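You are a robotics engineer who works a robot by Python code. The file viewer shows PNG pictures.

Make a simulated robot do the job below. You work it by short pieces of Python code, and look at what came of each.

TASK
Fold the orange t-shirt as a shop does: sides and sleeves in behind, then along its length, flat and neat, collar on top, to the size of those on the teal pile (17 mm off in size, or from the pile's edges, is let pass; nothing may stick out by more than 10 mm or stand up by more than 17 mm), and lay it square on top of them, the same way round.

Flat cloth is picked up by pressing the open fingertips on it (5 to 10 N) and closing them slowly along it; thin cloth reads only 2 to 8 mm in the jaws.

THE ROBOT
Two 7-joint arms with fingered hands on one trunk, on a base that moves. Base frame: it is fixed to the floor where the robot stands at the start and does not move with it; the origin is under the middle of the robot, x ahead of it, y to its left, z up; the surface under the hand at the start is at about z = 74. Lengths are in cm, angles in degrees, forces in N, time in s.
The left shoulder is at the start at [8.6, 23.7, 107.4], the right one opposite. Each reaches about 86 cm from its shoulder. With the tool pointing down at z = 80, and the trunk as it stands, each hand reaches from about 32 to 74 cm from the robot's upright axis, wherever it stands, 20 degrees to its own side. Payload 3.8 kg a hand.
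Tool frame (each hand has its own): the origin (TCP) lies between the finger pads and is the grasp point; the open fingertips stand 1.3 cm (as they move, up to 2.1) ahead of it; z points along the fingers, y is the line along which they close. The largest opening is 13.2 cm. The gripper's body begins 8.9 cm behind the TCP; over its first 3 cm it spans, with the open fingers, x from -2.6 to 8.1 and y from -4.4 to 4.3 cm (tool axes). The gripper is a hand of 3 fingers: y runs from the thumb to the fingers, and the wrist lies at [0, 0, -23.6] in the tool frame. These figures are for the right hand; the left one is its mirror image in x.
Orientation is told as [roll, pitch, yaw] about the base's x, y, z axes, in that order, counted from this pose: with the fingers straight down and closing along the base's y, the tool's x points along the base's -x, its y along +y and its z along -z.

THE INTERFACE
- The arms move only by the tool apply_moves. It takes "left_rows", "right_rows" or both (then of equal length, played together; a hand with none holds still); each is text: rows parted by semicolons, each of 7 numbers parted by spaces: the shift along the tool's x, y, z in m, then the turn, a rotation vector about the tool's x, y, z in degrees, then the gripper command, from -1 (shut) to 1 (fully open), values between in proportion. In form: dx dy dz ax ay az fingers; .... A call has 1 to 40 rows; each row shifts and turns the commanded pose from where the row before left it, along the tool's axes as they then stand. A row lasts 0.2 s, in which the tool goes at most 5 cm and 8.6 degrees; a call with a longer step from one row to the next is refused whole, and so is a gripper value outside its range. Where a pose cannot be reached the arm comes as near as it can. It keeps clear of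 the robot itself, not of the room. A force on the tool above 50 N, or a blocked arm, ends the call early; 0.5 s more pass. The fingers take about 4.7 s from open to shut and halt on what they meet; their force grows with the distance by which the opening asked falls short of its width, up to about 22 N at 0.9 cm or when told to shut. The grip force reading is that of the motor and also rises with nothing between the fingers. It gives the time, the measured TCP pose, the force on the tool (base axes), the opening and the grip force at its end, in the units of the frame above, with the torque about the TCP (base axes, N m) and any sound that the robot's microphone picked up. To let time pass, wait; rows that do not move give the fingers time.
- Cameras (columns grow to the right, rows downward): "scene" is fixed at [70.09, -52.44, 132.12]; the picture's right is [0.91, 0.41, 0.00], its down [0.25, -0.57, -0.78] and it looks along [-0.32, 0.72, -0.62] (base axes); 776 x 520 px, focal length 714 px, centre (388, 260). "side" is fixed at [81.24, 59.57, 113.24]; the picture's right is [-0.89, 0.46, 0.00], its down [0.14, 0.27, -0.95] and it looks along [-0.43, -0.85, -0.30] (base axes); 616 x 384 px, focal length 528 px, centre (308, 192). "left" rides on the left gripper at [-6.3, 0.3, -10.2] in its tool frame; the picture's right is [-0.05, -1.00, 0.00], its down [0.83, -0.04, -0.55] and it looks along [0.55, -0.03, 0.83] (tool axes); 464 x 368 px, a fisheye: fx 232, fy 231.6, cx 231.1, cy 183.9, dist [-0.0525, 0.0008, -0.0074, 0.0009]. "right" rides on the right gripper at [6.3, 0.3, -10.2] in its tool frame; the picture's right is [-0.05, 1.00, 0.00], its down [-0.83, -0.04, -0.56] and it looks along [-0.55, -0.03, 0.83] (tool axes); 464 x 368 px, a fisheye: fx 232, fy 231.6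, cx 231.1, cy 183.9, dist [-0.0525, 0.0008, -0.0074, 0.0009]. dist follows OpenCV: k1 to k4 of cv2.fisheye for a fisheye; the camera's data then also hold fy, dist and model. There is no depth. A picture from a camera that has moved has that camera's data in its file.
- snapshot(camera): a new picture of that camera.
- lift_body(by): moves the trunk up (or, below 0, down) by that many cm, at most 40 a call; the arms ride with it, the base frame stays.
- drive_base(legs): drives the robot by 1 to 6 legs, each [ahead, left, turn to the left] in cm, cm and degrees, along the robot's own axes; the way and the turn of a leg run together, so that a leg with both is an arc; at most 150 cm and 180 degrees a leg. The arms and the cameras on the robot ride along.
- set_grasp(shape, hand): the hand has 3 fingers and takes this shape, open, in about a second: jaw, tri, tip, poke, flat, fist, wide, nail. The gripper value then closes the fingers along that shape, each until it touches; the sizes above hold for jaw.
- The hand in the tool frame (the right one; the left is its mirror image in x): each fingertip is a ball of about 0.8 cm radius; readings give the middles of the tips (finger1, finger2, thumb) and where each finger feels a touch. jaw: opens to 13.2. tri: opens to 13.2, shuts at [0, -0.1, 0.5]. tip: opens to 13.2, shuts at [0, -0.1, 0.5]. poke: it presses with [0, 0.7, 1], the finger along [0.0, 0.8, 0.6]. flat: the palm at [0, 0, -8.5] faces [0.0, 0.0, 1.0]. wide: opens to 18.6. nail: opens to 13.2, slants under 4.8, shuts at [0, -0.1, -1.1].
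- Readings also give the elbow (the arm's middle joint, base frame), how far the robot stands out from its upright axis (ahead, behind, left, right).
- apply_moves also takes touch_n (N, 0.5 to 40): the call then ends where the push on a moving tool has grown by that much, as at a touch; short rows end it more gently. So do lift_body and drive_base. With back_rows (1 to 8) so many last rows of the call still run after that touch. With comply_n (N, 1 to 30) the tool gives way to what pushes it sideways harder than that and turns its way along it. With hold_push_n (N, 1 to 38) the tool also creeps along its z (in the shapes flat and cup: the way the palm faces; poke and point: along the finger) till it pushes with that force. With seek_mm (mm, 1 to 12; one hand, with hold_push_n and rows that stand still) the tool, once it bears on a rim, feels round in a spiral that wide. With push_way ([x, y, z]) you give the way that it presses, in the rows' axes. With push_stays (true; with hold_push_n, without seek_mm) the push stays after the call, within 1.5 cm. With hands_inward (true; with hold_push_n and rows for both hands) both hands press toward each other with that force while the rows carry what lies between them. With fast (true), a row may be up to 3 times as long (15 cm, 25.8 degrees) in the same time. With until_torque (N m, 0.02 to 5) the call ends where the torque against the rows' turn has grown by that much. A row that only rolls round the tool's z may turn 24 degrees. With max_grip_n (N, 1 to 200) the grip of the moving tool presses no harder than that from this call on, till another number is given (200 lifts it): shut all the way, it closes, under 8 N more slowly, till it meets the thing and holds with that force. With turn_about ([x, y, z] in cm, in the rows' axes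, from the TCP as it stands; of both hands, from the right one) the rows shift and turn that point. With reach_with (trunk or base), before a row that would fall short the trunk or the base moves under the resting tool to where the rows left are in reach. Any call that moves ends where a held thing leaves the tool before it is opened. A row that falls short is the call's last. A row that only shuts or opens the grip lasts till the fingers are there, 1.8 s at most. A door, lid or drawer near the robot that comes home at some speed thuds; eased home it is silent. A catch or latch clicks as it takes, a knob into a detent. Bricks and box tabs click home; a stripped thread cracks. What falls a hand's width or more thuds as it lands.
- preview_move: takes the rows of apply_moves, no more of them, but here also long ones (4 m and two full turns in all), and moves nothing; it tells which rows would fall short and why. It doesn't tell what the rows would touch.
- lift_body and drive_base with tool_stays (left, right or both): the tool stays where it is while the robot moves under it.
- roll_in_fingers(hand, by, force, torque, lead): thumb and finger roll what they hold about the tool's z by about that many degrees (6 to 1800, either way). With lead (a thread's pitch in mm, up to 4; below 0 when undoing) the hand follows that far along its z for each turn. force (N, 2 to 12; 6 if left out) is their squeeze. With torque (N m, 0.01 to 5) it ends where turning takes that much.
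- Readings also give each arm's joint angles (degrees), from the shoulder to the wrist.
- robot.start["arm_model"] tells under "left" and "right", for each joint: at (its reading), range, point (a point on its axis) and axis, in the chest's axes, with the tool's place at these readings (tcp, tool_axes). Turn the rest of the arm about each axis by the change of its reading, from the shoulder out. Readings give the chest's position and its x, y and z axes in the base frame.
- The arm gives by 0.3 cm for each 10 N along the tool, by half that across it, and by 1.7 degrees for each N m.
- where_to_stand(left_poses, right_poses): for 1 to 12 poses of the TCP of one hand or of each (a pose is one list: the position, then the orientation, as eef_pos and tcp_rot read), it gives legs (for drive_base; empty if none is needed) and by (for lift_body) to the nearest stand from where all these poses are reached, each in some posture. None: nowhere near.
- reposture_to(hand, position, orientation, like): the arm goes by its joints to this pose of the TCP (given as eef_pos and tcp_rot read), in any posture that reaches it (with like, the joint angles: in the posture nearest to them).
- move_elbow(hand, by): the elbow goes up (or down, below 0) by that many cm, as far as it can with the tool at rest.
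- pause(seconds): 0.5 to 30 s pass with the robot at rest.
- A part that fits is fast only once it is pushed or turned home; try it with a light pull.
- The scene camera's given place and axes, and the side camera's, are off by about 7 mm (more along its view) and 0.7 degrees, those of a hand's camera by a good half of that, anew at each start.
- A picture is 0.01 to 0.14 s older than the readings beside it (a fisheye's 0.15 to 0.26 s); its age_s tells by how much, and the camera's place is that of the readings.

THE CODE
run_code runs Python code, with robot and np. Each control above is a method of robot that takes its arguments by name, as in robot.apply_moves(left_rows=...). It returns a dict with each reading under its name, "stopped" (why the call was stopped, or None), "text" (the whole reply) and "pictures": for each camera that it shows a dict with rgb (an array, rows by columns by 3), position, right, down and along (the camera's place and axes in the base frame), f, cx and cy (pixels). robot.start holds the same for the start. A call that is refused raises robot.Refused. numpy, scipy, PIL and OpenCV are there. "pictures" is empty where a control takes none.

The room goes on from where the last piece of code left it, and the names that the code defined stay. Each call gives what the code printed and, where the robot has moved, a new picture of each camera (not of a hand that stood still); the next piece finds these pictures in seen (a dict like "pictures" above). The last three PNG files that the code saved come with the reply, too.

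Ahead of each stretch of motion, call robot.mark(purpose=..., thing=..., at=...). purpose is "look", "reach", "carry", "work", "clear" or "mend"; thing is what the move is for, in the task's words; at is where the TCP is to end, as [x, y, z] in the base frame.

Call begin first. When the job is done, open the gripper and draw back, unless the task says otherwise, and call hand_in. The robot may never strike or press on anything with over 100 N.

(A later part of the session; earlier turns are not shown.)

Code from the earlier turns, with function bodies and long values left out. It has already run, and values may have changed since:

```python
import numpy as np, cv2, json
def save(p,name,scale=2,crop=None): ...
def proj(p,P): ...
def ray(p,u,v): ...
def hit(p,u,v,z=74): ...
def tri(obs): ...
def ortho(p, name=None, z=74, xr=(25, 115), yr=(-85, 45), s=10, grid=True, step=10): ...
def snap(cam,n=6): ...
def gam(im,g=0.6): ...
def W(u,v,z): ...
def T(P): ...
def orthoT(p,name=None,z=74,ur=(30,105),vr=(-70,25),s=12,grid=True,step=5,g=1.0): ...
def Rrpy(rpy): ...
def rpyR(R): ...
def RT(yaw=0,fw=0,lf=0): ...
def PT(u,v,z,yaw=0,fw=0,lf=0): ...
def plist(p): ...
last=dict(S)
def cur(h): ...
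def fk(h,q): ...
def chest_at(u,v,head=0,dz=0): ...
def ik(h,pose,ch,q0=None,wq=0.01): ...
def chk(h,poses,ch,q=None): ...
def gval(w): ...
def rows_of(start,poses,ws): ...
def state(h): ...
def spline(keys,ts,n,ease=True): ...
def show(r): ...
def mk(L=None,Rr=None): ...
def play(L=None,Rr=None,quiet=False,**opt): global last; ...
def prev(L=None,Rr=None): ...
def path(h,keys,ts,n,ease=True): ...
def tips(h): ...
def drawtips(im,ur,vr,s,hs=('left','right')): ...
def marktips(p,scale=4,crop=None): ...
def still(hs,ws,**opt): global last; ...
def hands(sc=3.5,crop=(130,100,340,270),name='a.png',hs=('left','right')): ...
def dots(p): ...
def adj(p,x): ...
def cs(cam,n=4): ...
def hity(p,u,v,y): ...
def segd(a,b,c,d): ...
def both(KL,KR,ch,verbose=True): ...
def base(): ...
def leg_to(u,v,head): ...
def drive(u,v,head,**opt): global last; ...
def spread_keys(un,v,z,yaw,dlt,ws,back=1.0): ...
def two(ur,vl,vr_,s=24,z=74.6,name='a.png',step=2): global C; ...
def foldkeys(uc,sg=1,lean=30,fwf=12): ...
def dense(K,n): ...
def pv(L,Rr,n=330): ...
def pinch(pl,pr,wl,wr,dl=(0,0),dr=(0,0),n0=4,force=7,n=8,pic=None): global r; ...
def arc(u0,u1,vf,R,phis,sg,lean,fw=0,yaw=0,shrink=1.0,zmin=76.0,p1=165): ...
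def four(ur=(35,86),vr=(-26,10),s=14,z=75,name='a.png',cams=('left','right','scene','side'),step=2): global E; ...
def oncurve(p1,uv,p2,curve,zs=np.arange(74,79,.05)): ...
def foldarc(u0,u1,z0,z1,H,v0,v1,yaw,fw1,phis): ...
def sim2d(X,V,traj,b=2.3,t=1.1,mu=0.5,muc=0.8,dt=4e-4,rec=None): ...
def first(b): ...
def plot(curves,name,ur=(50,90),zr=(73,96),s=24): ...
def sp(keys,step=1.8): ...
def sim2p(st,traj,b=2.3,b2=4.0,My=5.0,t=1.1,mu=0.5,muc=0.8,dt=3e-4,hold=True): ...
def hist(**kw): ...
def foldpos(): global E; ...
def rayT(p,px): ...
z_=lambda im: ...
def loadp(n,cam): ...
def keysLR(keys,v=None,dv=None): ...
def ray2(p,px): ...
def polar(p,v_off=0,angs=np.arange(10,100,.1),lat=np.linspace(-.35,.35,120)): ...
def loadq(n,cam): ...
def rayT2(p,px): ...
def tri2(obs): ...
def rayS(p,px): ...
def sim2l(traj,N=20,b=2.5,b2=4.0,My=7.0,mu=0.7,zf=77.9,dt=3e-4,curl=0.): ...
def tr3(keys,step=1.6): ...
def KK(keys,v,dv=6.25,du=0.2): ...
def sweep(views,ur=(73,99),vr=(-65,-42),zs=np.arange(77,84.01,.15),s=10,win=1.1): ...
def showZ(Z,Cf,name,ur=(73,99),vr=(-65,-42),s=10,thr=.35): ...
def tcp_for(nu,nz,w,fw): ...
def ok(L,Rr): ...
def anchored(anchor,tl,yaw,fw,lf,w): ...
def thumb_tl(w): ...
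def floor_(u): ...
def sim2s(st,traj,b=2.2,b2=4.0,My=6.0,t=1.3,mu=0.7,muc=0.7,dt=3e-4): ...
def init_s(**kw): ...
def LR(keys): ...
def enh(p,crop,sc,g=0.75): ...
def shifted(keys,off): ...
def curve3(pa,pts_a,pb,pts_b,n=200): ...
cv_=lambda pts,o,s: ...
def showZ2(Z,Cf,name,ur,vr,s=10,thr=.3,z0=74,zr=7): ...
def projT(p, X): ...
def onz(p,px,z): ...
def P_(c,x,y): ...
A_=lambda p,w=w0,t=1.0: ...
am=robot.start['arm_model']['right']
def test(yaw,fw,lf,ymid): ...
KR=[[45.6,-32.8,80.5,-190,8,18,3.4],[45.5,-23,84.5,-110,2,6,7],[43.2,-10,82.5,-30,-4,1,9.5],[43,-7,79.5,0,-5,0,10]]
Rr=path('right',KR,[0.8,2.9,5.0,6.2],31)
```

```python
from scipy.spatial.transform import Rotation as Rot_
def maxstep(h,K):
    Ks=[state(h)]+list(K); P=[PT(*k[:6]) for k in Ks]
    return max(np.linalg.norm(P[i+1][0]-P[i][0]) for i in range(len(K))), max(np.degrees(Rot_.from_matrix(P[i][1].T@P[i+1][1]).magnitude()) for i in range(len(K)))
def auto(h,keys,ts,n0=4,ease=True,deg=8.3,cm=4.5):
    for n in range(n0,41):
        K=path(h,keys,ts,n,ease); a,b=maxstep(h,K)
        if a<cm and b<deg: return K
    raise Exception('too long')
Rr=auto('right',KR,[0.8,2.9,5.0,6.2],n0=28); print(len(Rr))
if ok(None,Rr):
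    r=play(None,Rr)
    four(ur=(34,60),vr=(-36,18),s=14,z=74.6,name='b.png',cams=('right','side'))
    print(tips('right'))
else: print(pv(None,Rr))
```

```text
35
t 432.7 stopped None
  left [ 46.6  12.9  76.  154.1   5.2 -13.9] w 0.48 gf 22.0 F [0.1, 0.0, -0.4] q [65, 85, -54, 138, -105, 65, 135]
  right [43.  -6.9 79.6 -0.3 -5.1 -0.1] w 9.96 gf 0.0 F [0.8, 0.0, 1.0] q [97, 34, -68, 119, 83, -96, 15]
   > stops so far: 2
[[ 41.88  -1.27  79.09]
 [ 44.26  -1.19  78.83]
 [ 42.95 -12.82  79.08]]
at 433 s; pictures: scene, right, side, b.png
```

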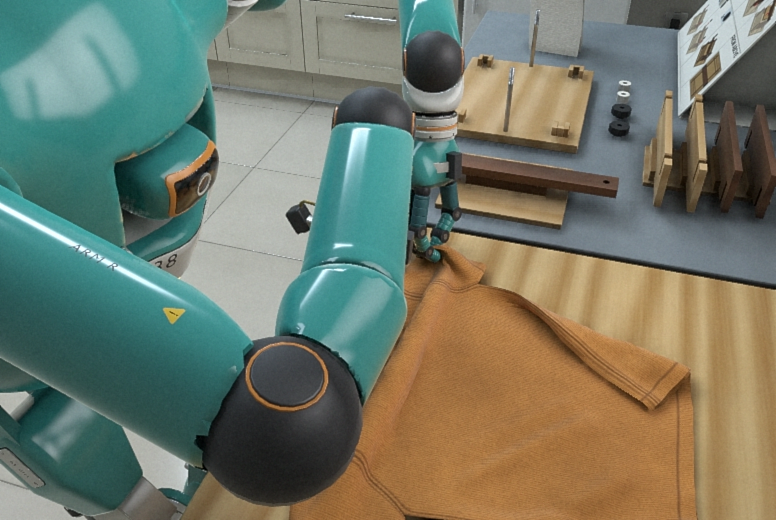

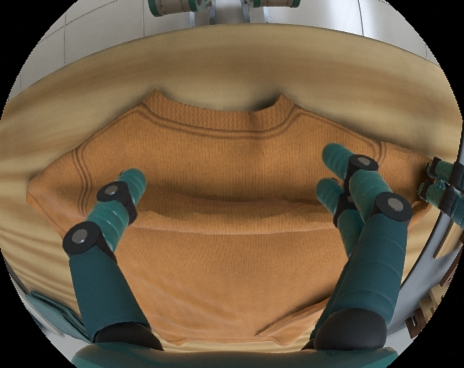

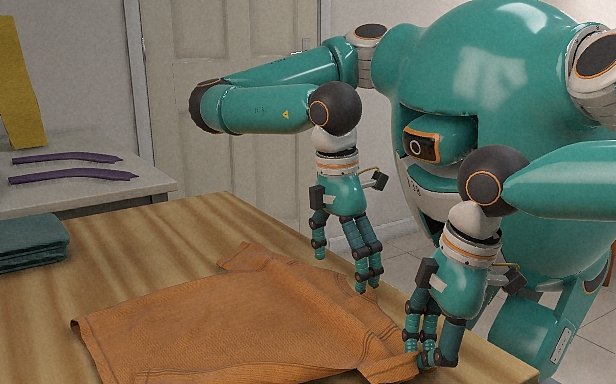

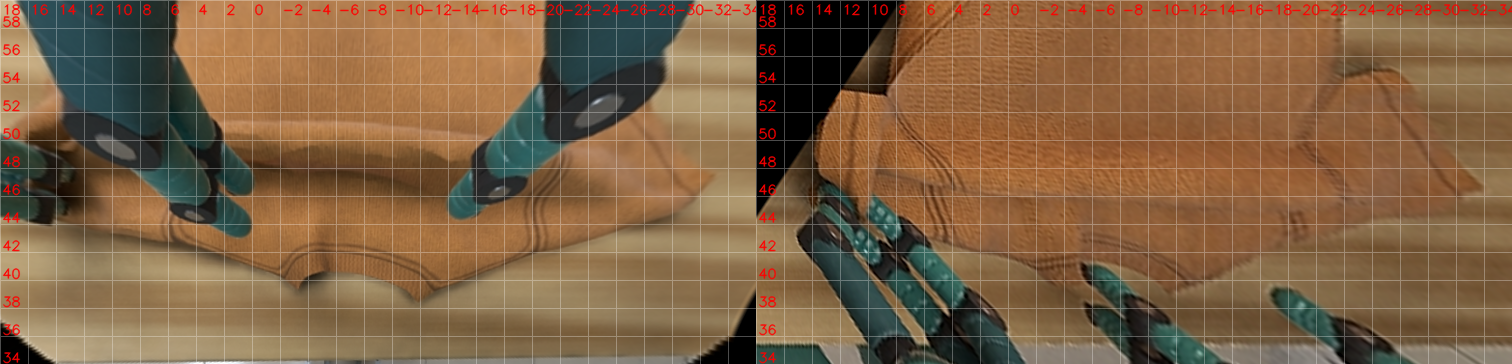

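```python
Rr=path('right',[[42.8,-6.7,76.2,0,-4,1.0,10]],[1],4)
r=play(None,Rr,quiet=True)
r=still(['right'],[10]*5,hold_push_n=6)
s=state('right'); k=s.copy(); k[0]-=4.2; k[6]=10.6
Rr=path('right',[k],[1],9)
if ok(None,Rr):
    r=play(None,Rr,hold_push_n=6)
    four(ur=(32,84),vr=(-36,18),s=10,z=74.6,name='b.png',cams=('right','side','scene'))
else: print(pv(None,Rr))
```

```text
t 437.3 stopped None
  left [ 46.6  12.9  76.  154.1   5.1 -13.8] w 0.48 gf 22.2 F [0.0, 0.3, -0.4] q [65, 85, -54, 138, -105, 65, 135]
  right [42.7 -6.7 75.8  0.2 -4.1  1.2] w 9.84 gf 0.1 F [1.0, -0.2, 2.1] q [93, 34, -72, 119, 76, -93, 14]
   > stops so far: 2
t 439.5 stopped None
  left [ 46.6  12.9  76.  154.1   5.2 -13.9] w 0.48 gf 21.9 F [0.0, -0.1, -0.4] q [65, 85, -54, 138, -105, 65, 135]
  right [38.6 -6.7 75.7  0.1 -4.   1.2] w 10.59 gf 0.1 F [2.8, 0.2, 6.3] q [92, 31, -73, 126, 74, -95, 22]
   > stops so far: 2
at 440 s; pictures: scene, right, side, b.png
```

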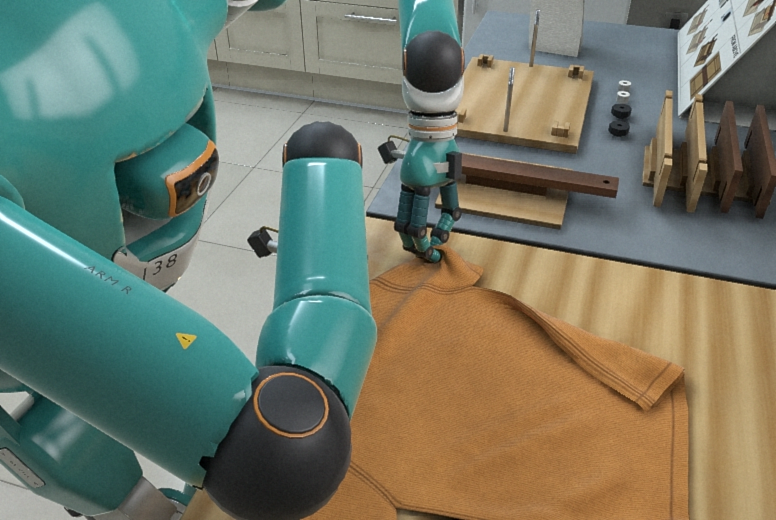

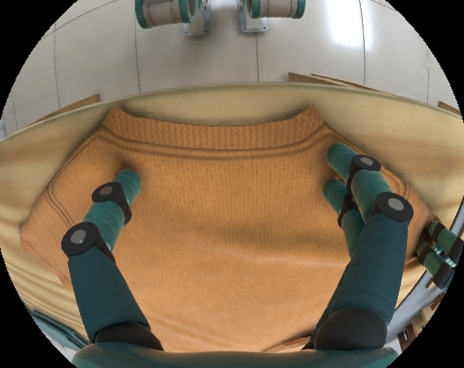

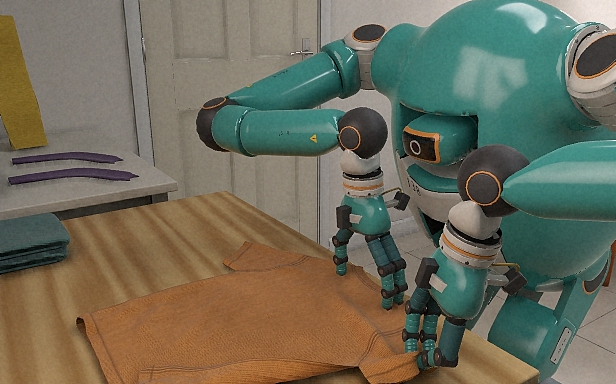

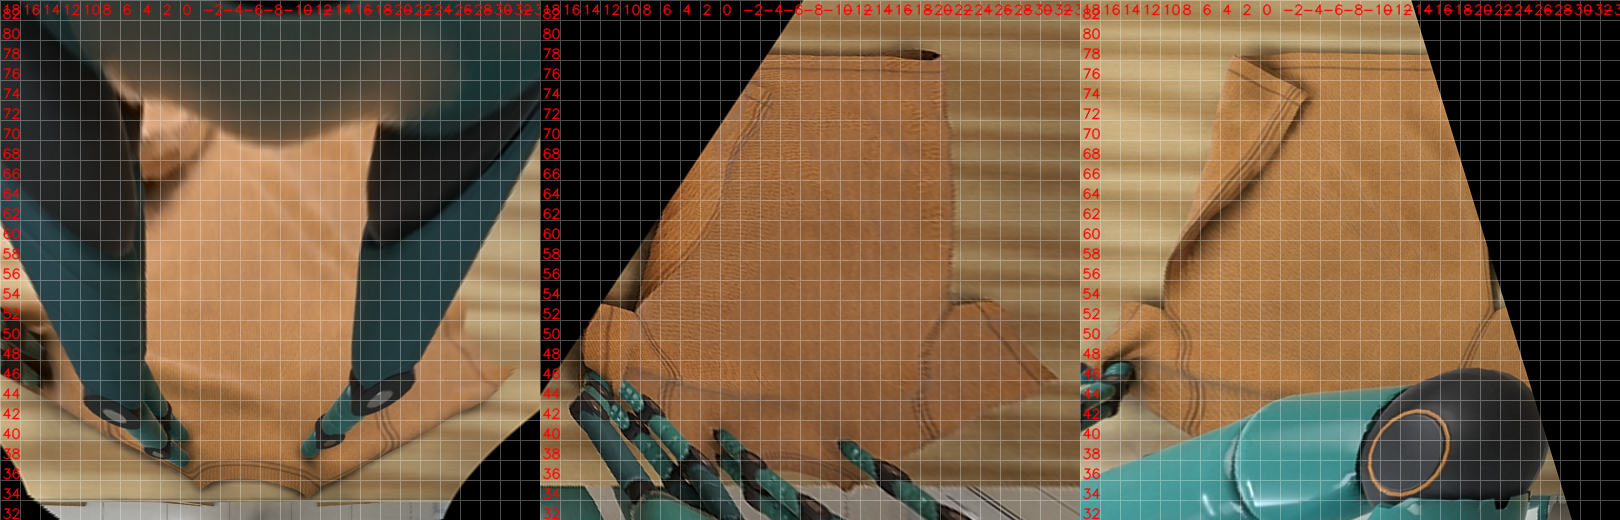

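```python
KR=[[38.9,-6.7,79,0,-4,1,10],[52,-7,85,-15,6,8,6],[68.3,-2.5,82,-37,12,16,3.6]]
KL=[[45.8,13.2,76.0,154,4,-14,0],[44.9,13.5,76.0,154,3,-14,0],[44.7,13.5,76.0,154,3,-14,0]]
ts=[0.7,2.0,3.6]
Rr=path('right',KR,ts,18);L=path('left',KL,ts,18)
if ok(L,Rr):
    robot.mark(purpose='reach',thing='orange t-shirt left hem corner',at=[float(x) for x in W(73,-2,76.5)])
    r=play(L,Rr)
    E2={c:cs(c,6) for c in ['right','side','scene']}
    enh(E2['right'],(60,0,400,260),3.5).save('a.png')
    enh(E2['side'],(100,250,400,384),4).save('b.png')
    enh(E2['scene'],(480,270,720,470),5).save('c.png')
    print(tips('right'))
else: print(pv(L,Rr))
```

```text
t 445.6 stopped None
  left [ 44.7  13.6  76.  153.9   3.1 -14. ] w 0.48 gf 22.1 F [0.1, -0.3, -0.6] q [64, 88, -53, 140, -103, 64, 134]
  right [ 68.1  -2.4  81.9 -36.7  11.9  16.2] w 3.66 gf 0.0 F [0.4, 0.2, 1.0] q [98, 32, -59, 84, 69, -79, 15]
   > stops so far: 2
[[68.79  0.49 82.26]
 [70.69 -0.91 82.34]
 [66.65 -4.33 80.61]]
at 446 s; pictures: scene, right, left, side, a.png, b.png, c.png
```

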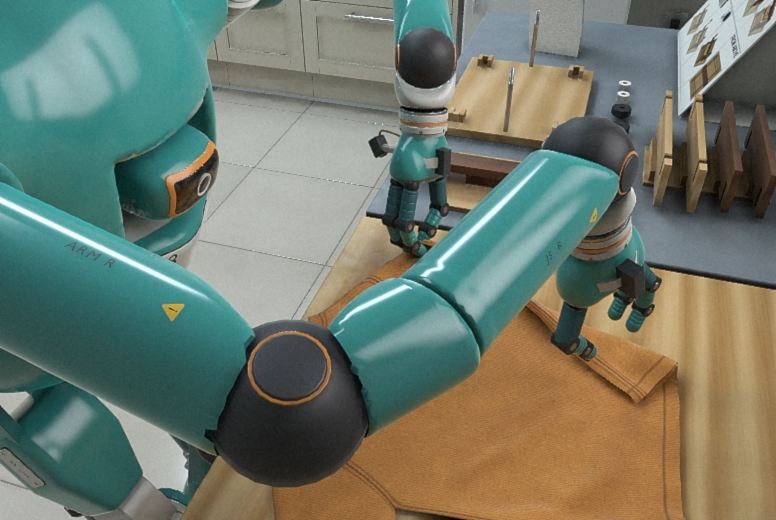

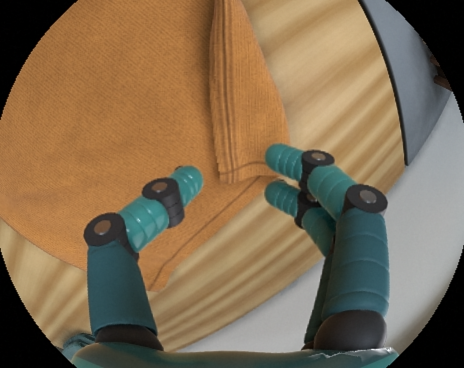

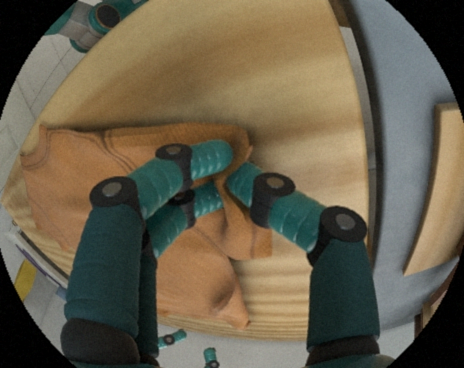

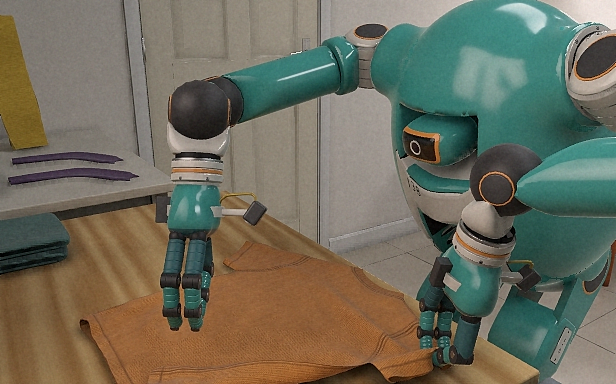

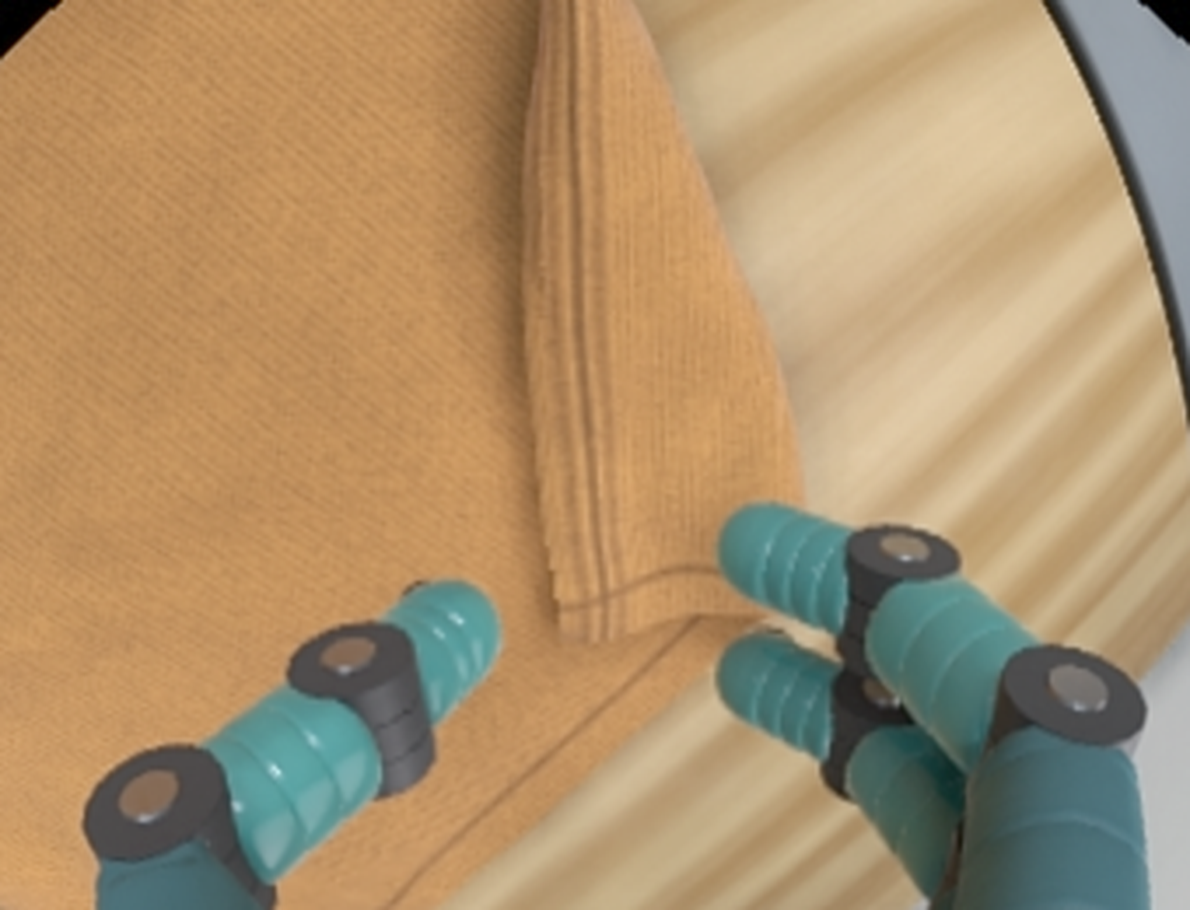

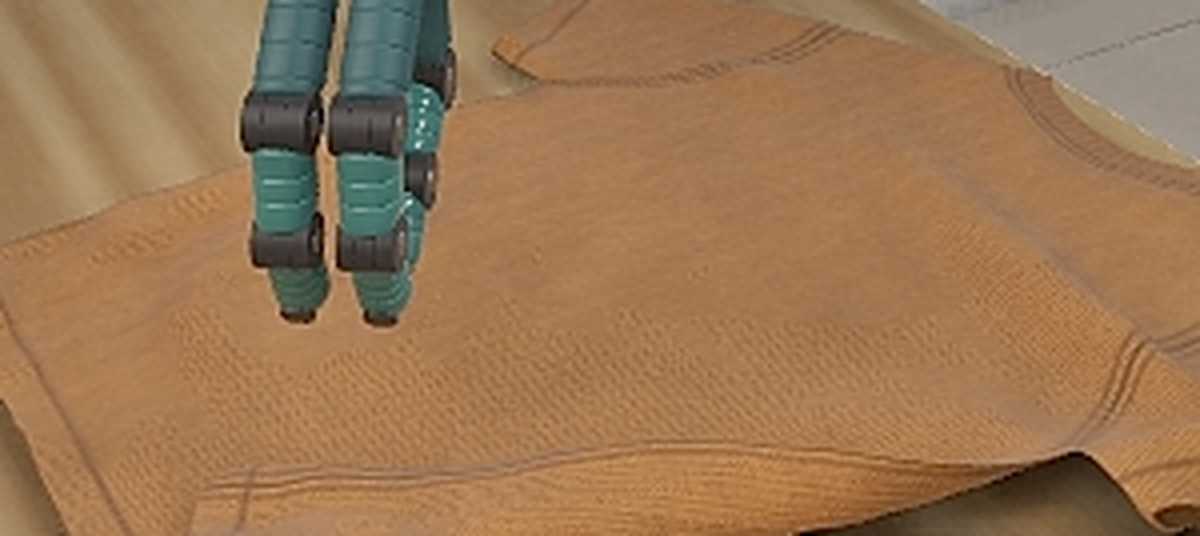

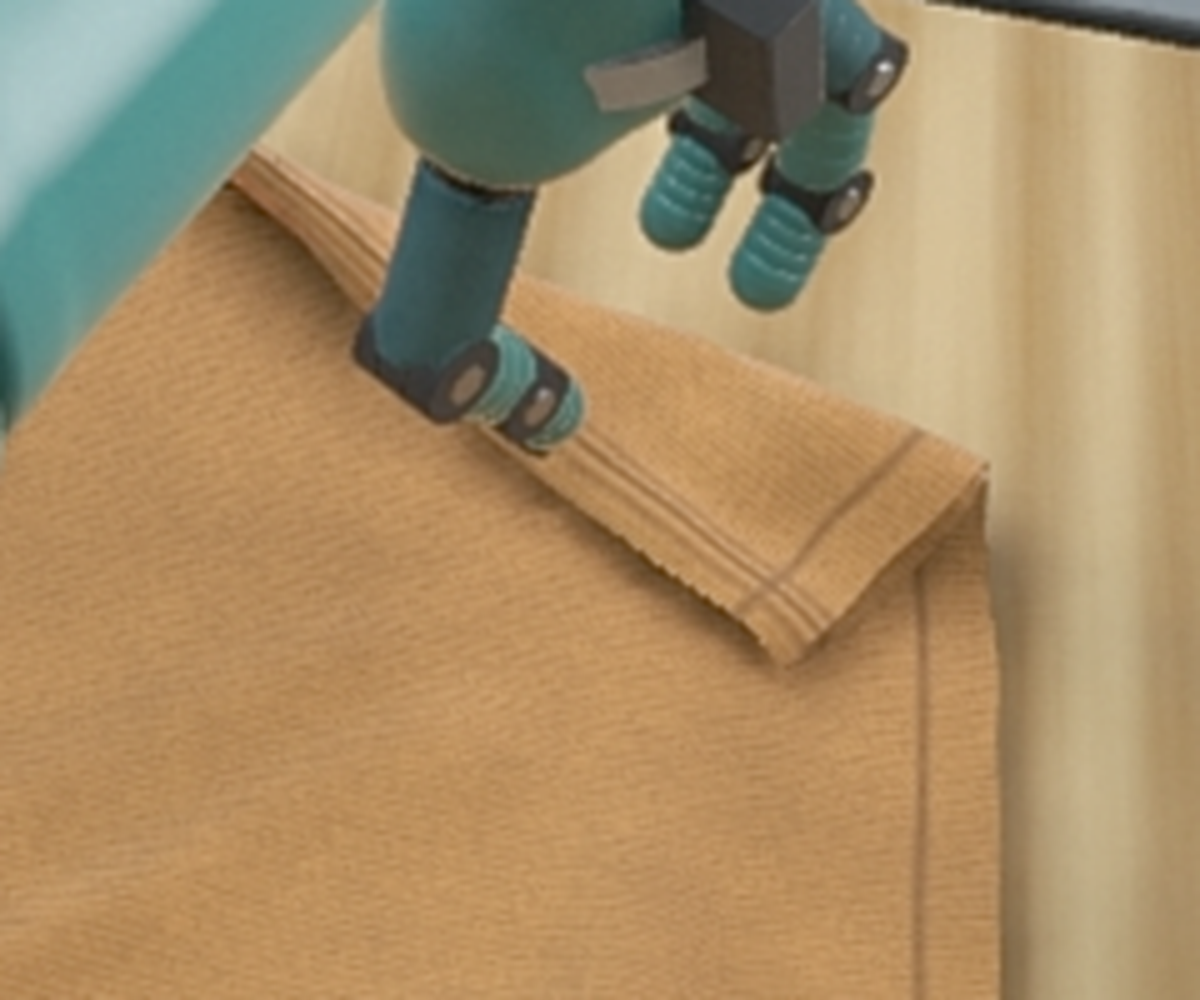

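```python
ra=cv_([(560,630),(550,560),(535,450),(525,330),(524,220),(532,110),(543,10)],(60,0),3.5)
sc_=cv_([(790,668),(740,618),(640,552),(540,475),(480,430),(375,320),(300,245),(235,185)],(480,270),5)
sd_=cv_([(200,487),(300,474),(450,465),(560,448),(650,440),(800,447),(950,462),(1075,455)],(100,250),4)
print('right-scene'); [print(x) for x in curve3(E2['right'],ra,E2['scene'],sc_)]
print('right-side'); [print(x) for x in curve3(E2['right'],ra,E2['side'],sd_)]
print('scene-side'); [print(x) for x in curve3(E2['scene'],sc_,E2['side'],sd_)]
for a in ra: print(onz(E2['right'],(a[0]-1,a[1]-6),75).round(1),onz(E2['right'],(a[0]-1,a[1]-6),76.5).round(1))
```

```text
right-scene
(array([72.1, -3.9, 75.7]), [0.01, 0.01])
(array([70.5, -2.8, 75.6]), [0.0, 0.0])
(array([68.2, -1.3, 75.7]), [0.0, 0.0])
(array([66.1,  0.3, 75.9]), [0.01, 0.01])
(array([64.2,  1.7, 76.5]), [0.0, 0.0])
(array([62.5,  3.2, 76.6]), [0.01, 0.01])
(array([61. ,  4.8, 76.5]), [0.0, 0.0])
right-side
(array([73. , -4.1, 74.4]), [0.0, 0.0])
(array([71.1, -2.9, 74.7]), [0.02, 0.02])
(array([68.7, -1.3, 74.9]), [0.03, 0.03])
(array([66.3,  0.3, 75.3]), [0.01, 0.01])
(array([64.3,  1.8, 75.8]), [0.01, 0.01])
(array([62.6,  3.3, 76.2]), [0.02, 0.02])
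(array([61. ,  4.9, 76.4]), [0.02, 0.02])
scene-side
(array([73.8, -4.2, 74.6]), [0.02, 0.02])
(array([72.7, -3.3, 74.9]), [0.02, 0.02])
(array([70.5, -2.1, 75. ]), [0.01, 0.01])
(array([68.2, -0.6, 75.2]), [0.03, 0.03])
(array([66.8,  0.2, 75.3]), [0.03, 0.03])
(array([64.1,  2.3, 76. ]), [0.02, 0.02])
(array([62.1,  3.9, 76.3]), [0.01, 0.01])
(array([60.4,  5.5, 76.4]), [0.02, 0.02])
[72.  -3.7 75. ] [71.  -3.4 76.5]
[70.4 -2.6 75. ] [69.6 -2.5 76.5]
[68.1 -1.  75. ] [67.5 -1.  76.5]
[65.9  0.6 75. ] [65.5  0.5 76.5]
[64.1  2.2 75. ] [63.8  1.9 76.5]
[62.3  3.9 75. ] [62.2  3.5 76.5]
[60.5  5.7 75. ] [60.6  5.1 76.5]
at 446 s; pictures: none, as the robot has not moved
```

```python
w0=3.2
B_=lambda p,w=w0,t=1.0: anchored(p,thumb_tl(w),-37,17*t,23*t,w)
KR=[B_([62.6,1.1,77.2]),B_([62.9,1.6,75.45]),B_([64.3,3.5,75.45]),B_([67.7,1.7,75.6]),B_([71.4,-0.5,75.7])]
Rr=path('right',KR,[1.0,1.6,2.3,3.0,3.8],19)
if ok(None,Rr):
    r=play(None,Rr)
    E2={c:cs(c,6) for c in ['right','side','scene']}
    enh(E2['right'],(100,40,360,260),4).save('a.png')
    enh(E2['scene'],(520,290,720,450),5).save('c.png')
    print(tips('right'))
else: print(pv(None,Rr))
```

```text
t 449.7 stopped None
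  left [ 44.7  13.6  76.  153.9   3.1 -14. ] w 0.48 gf 22.2 F [-0.1, 0.0, -0.3] q [64, 88, -53, 140, -103, 64, 134]
  right [ 72.7   1.   77.2 -37.   16.7  23.1] w 3.3 gf 0.1 F [0.6, 0.4, 0.9] q [94, 26, -60, 72, 64, -65, 9]
   > stops so far: 2
[[73.12  3.66 77.93]
 [75.03  2.18 77.85]
 [71.39 -0.59 75.63]]
at 450 s; pictures: scene, right, side, a.png, c.png
```

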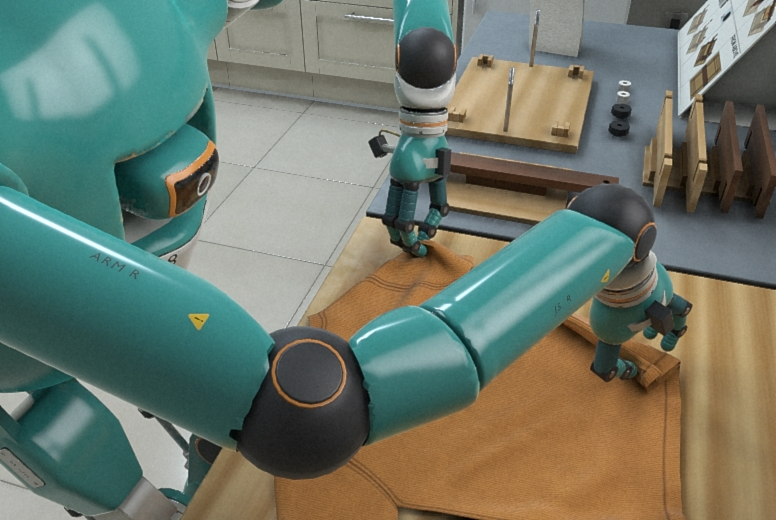

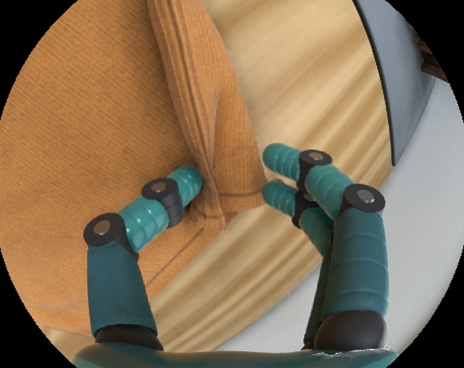

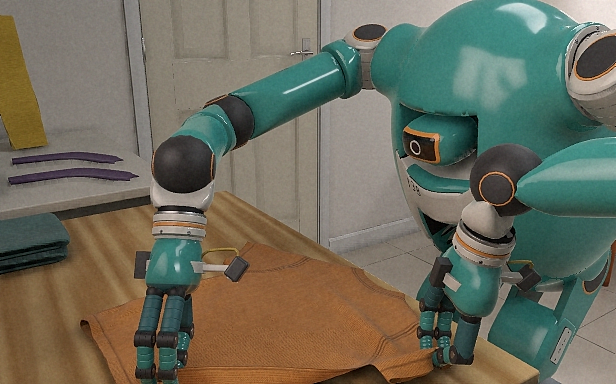

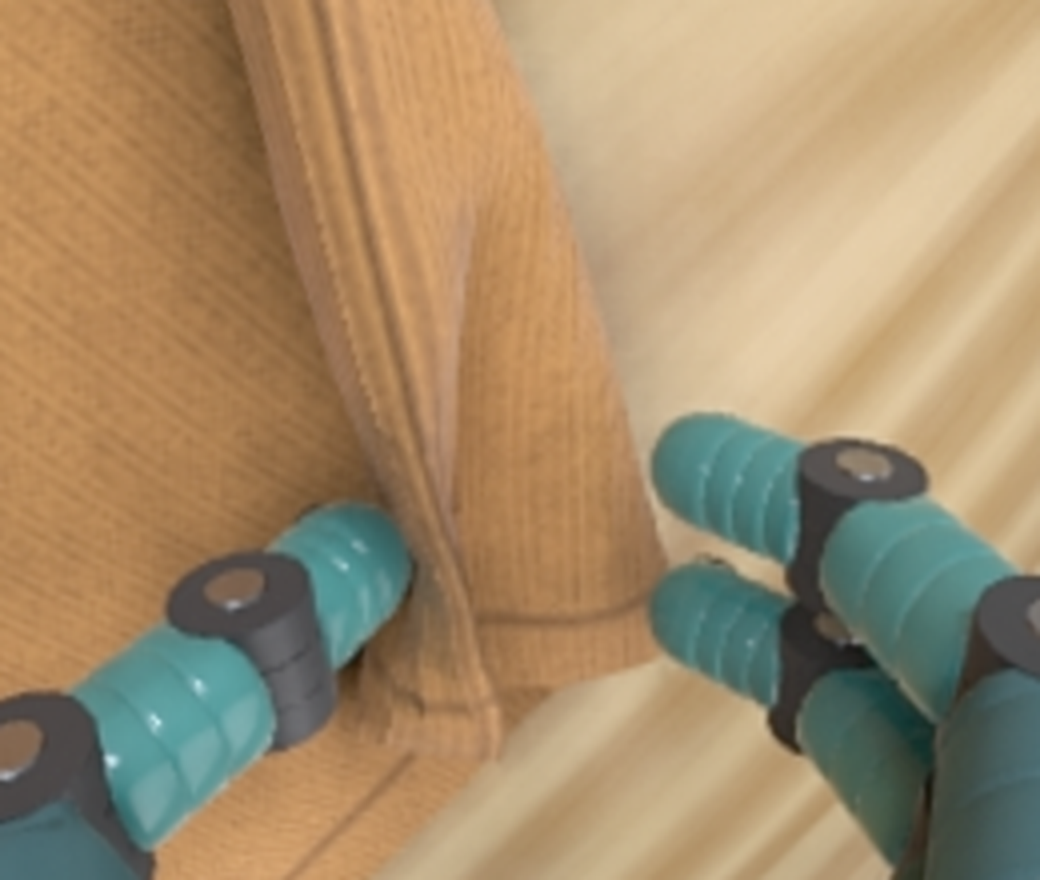

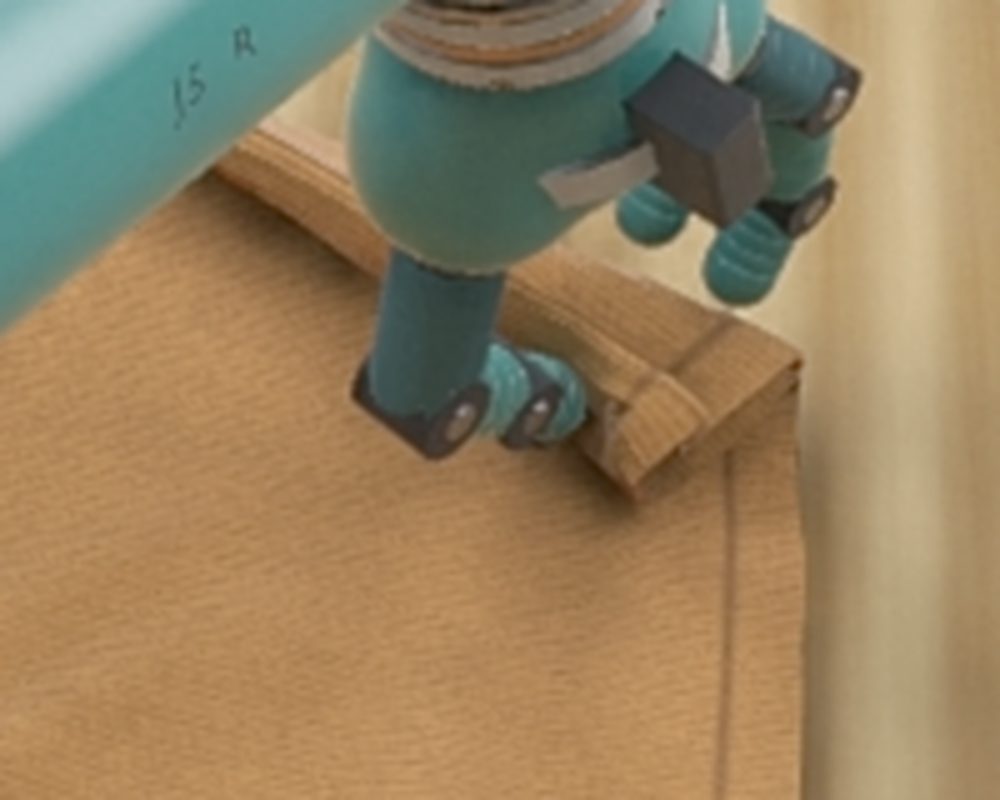

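```python
ws=[2.7,2.2,1.7,1.2,0.7,0.2,0,0]
K=[]
for i,w in enumerate(ws):
    f=min(1,(i+1)/5)
    K.append(B_([71.4+0.3*f,-0.5+0.4*f,75.7-0.05*f],w,1-0.6*f))
r=play(None,np.array(K))
s=state('right')
k=s.copy(); k[2]+=1.6; k[1]-=1.0; k[6]=0
r=play(None,path('right',[k],[1],3))
E2={c:cs(c,6) for c in ['right','side','scene']}
enh(E2['right'],(100,40,360,260),4).save('a.png')
enh(E2['scene'],(520,290,720,450),5).save('c.png')
```

```text
t 451.8 stopped None
  left [ 44.7  13.6  76.  153.9   3.1 -14. ] w 0.48 gf 22.0 F [0.0, -0.2, -0.6] q [64, 88, -53, 140, -103, 64, 134]
  right [ 72.3   0.7  76.2 -36.9   7.1   9. ] w 0.75 gf 21.9 F [0.7, 0.1, 0.9] q [103, 16, -62, 50, 70, -78, 1]
   > stops so far: 2
t 452.8 stopped None
  left [ 44.7  13.6  76.  153.9   3.1 -14. ] w 0.48 gf 22.3 F [0.3, -0.1, -0.6] q [64, 88, -53, 140, -103, 64, 134]
  right [ 72.4  -0.4  77.8 -36.9   7.1   9. ] w 0.6 gf 22.0 F [0.6, 0.3, 0.5] q [103, 18, -61, 54, 71, -80, 2]
   > stops so far: 2
at 453 s; pictures: scene, right, side, a.png, c.png
```

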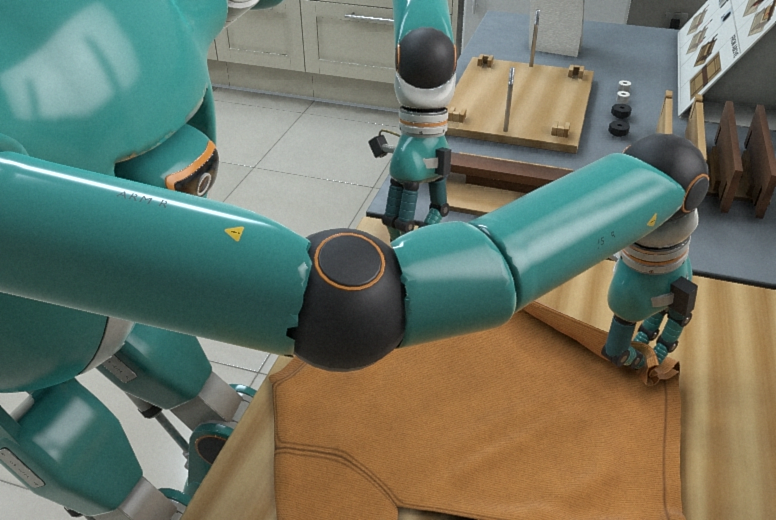

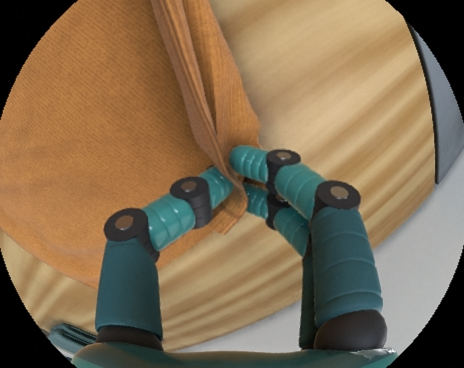

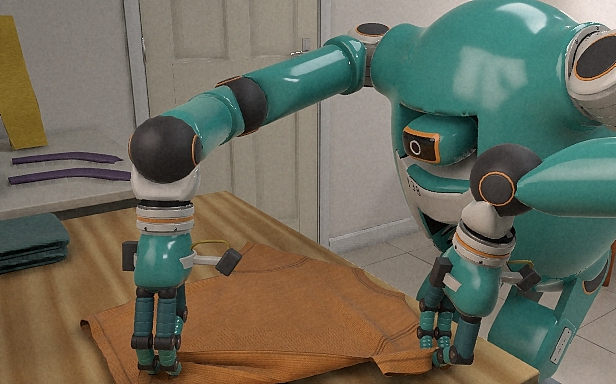

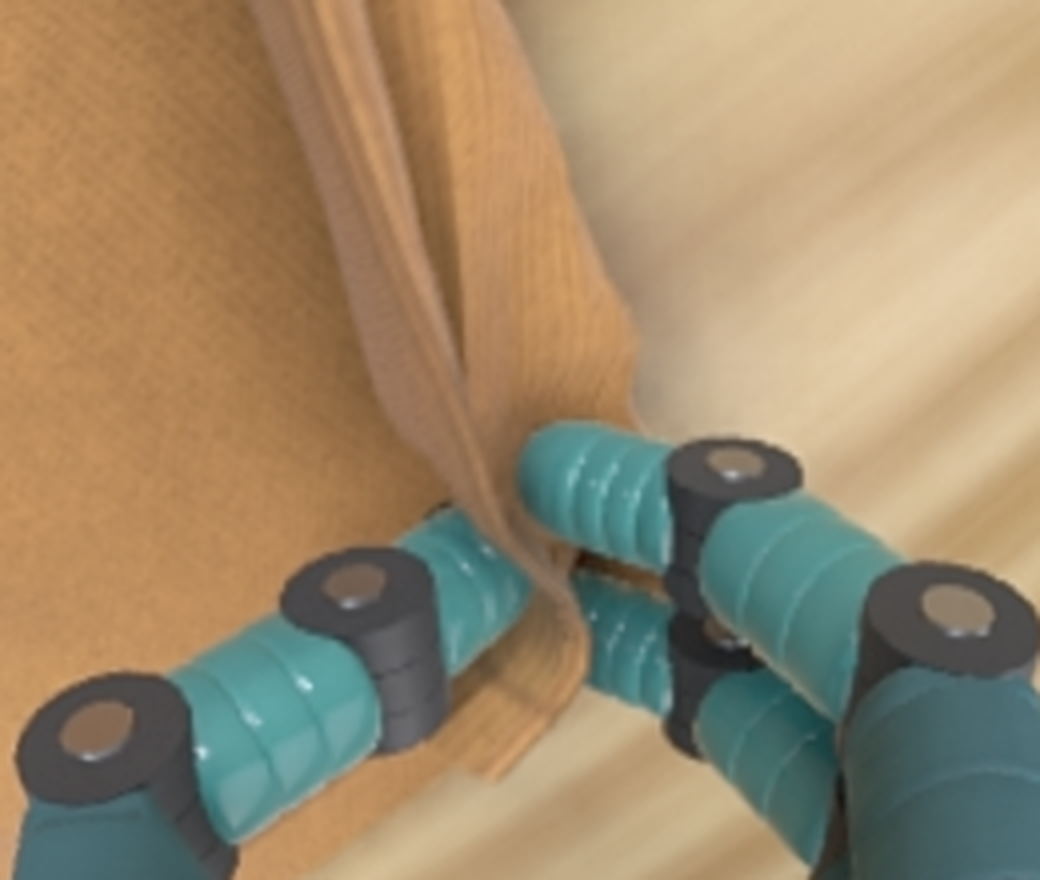

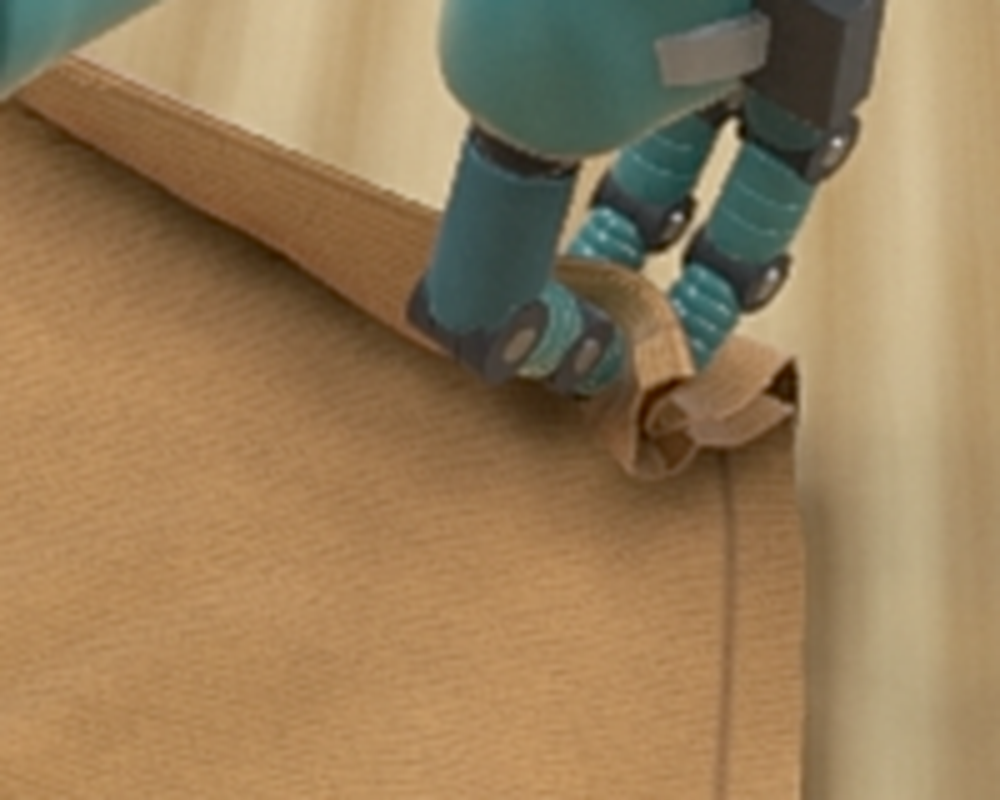

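```python
def leftfold(yaw,fw,lf):
    KL=[[44.7,11.8,81,155,3,-10,0],[44.7,3.5,85,154+(yaw-154)*.4,fw*.5,lf*.15,0],[44.7,-5,83,154+(yaw-154)*.8,fw*.8,lf*.7,0],[44.6,-9.8,78,yaw,fw,lf,0]]
    KR=[[72.7,-0.2,78.4,-33,8,9,0],[73.6,-0.6,79.3,-20,10,9,0],[74.4,-2.0,79,-8,12,9,0],[74.8,-3.2,78,0,13,9,0]]
    ts=[1,2.2,3.3,4.3]
    return path('left',KL,ts,22),path('right',KR,ts,22)
for a in [(190,-5,35),(175,-5,35),(175,-5,20),(160,-5,30),(150,-5,20)]:
    L,Rr=leftfold(*a); print(a,robot.preview_move(**mk(L,Rr))['text'][:220])
```

```text
(190, -5, 35) left hand would fall short: row 20, 21, 22 (row 20: the arm would meet the other arm; short by 1.4 cm and 2.0 degrees; the last pose is in reach with the trunk moved by 5.0 cm; with reach_with the robot looks for a place
(175, -5, 35) left hand would fall short: row 20, 21 (row 20: the arm would meet the other arm; short by 1.4 cm and 2.0 degrees; the last pose is in reach with the trunk moved by 5.0 cm; with reach_with the robot looks for a place fro
(175, -5, 20) every row is in reach
left fingertips at the last pose, as now bent (base frame): [[44.2, -5.5, 77.6], [46.6, -5.3, 77.2], [45.4, -4.2, 78.0]]
right fingertips at the last pose, as now bent (base frame): [[73.5, 5.8, 77.
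(160, -5, 30) left hand would fall short: row 21 (row 21: the arm would meet the other arm; short by 0.5 cm and 0.0 degrees; the last pose is in reach with the trunk moved by 5.0 cm; with reach_with the robot looks for a place from wh
(150, -5, 20) every row is in reach
left fingertips at the last pose, as now bent (base frame): [[44.0, -5.0, 77.8], [46.2, -5.8, 77.1], [45.7, -4.3, 78.0]]
right fingertips at the last pose, as now bent (base frame): [[73.5, 5.8, 77.
at 453 s; pictures: scene, side
```

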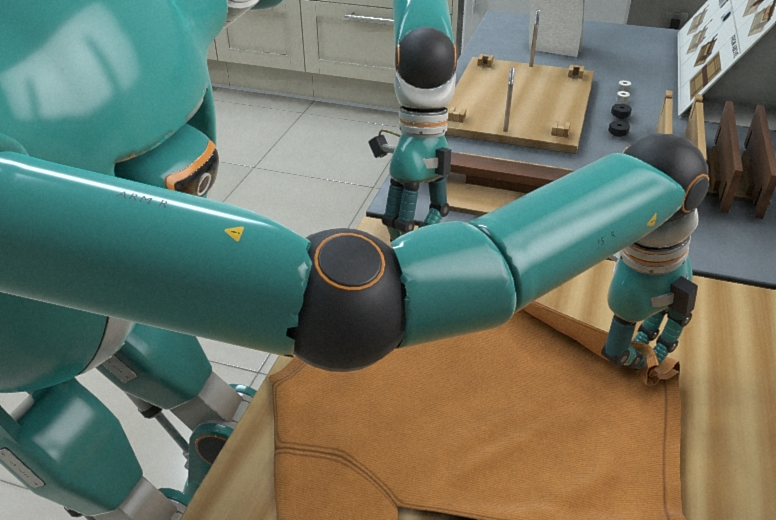

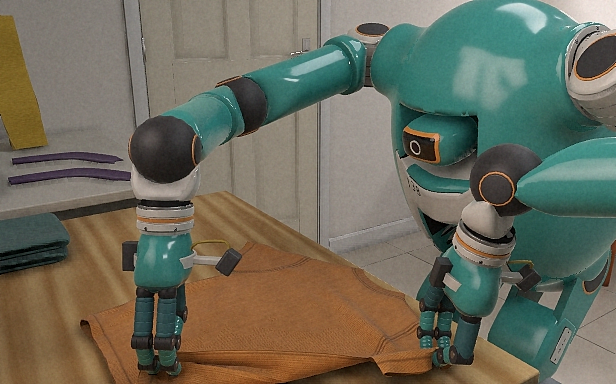

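```python
L,Rr=leftfold(178,-3,18)
if ok(L,Rr):
    robot.mark(purpose='work',thing='orange t-shirt left side',at=[float(x) for x in W(44.6,-9.8,78)])
    r=play(L,Rr)
    E2={c:cs(c,6) for c in ['right','side','scene','left']}
    enh(E2['side'],(60,230,460,384),4).save('a.png')
    four(ur=(32,84),vr=(-24,10),s=13,z=75,name='b.png',cams=('left','right','side','scene'))
else: print(pv(L,Rr))
```

```text
t 458.2 stopped None
  left [ 44.7  -9.9  78.  177.9  -2.8  17.8] w 0.45 gf 21.8 F [0.6, 0.2, -0.4] q [155, 8, -128, 102, -45, 50, 173]
  right [74.8 -3.2 77.9 -0.1 12.8  8.9] w 0.54 gf 22.0 F [0.3, 0.1, 1.1] q [103, 24, -65, 59, 70, -76, -34]
   > stops so far: 2
at 458 s; pictures: scene, right, left, side, a.png, b.png
```

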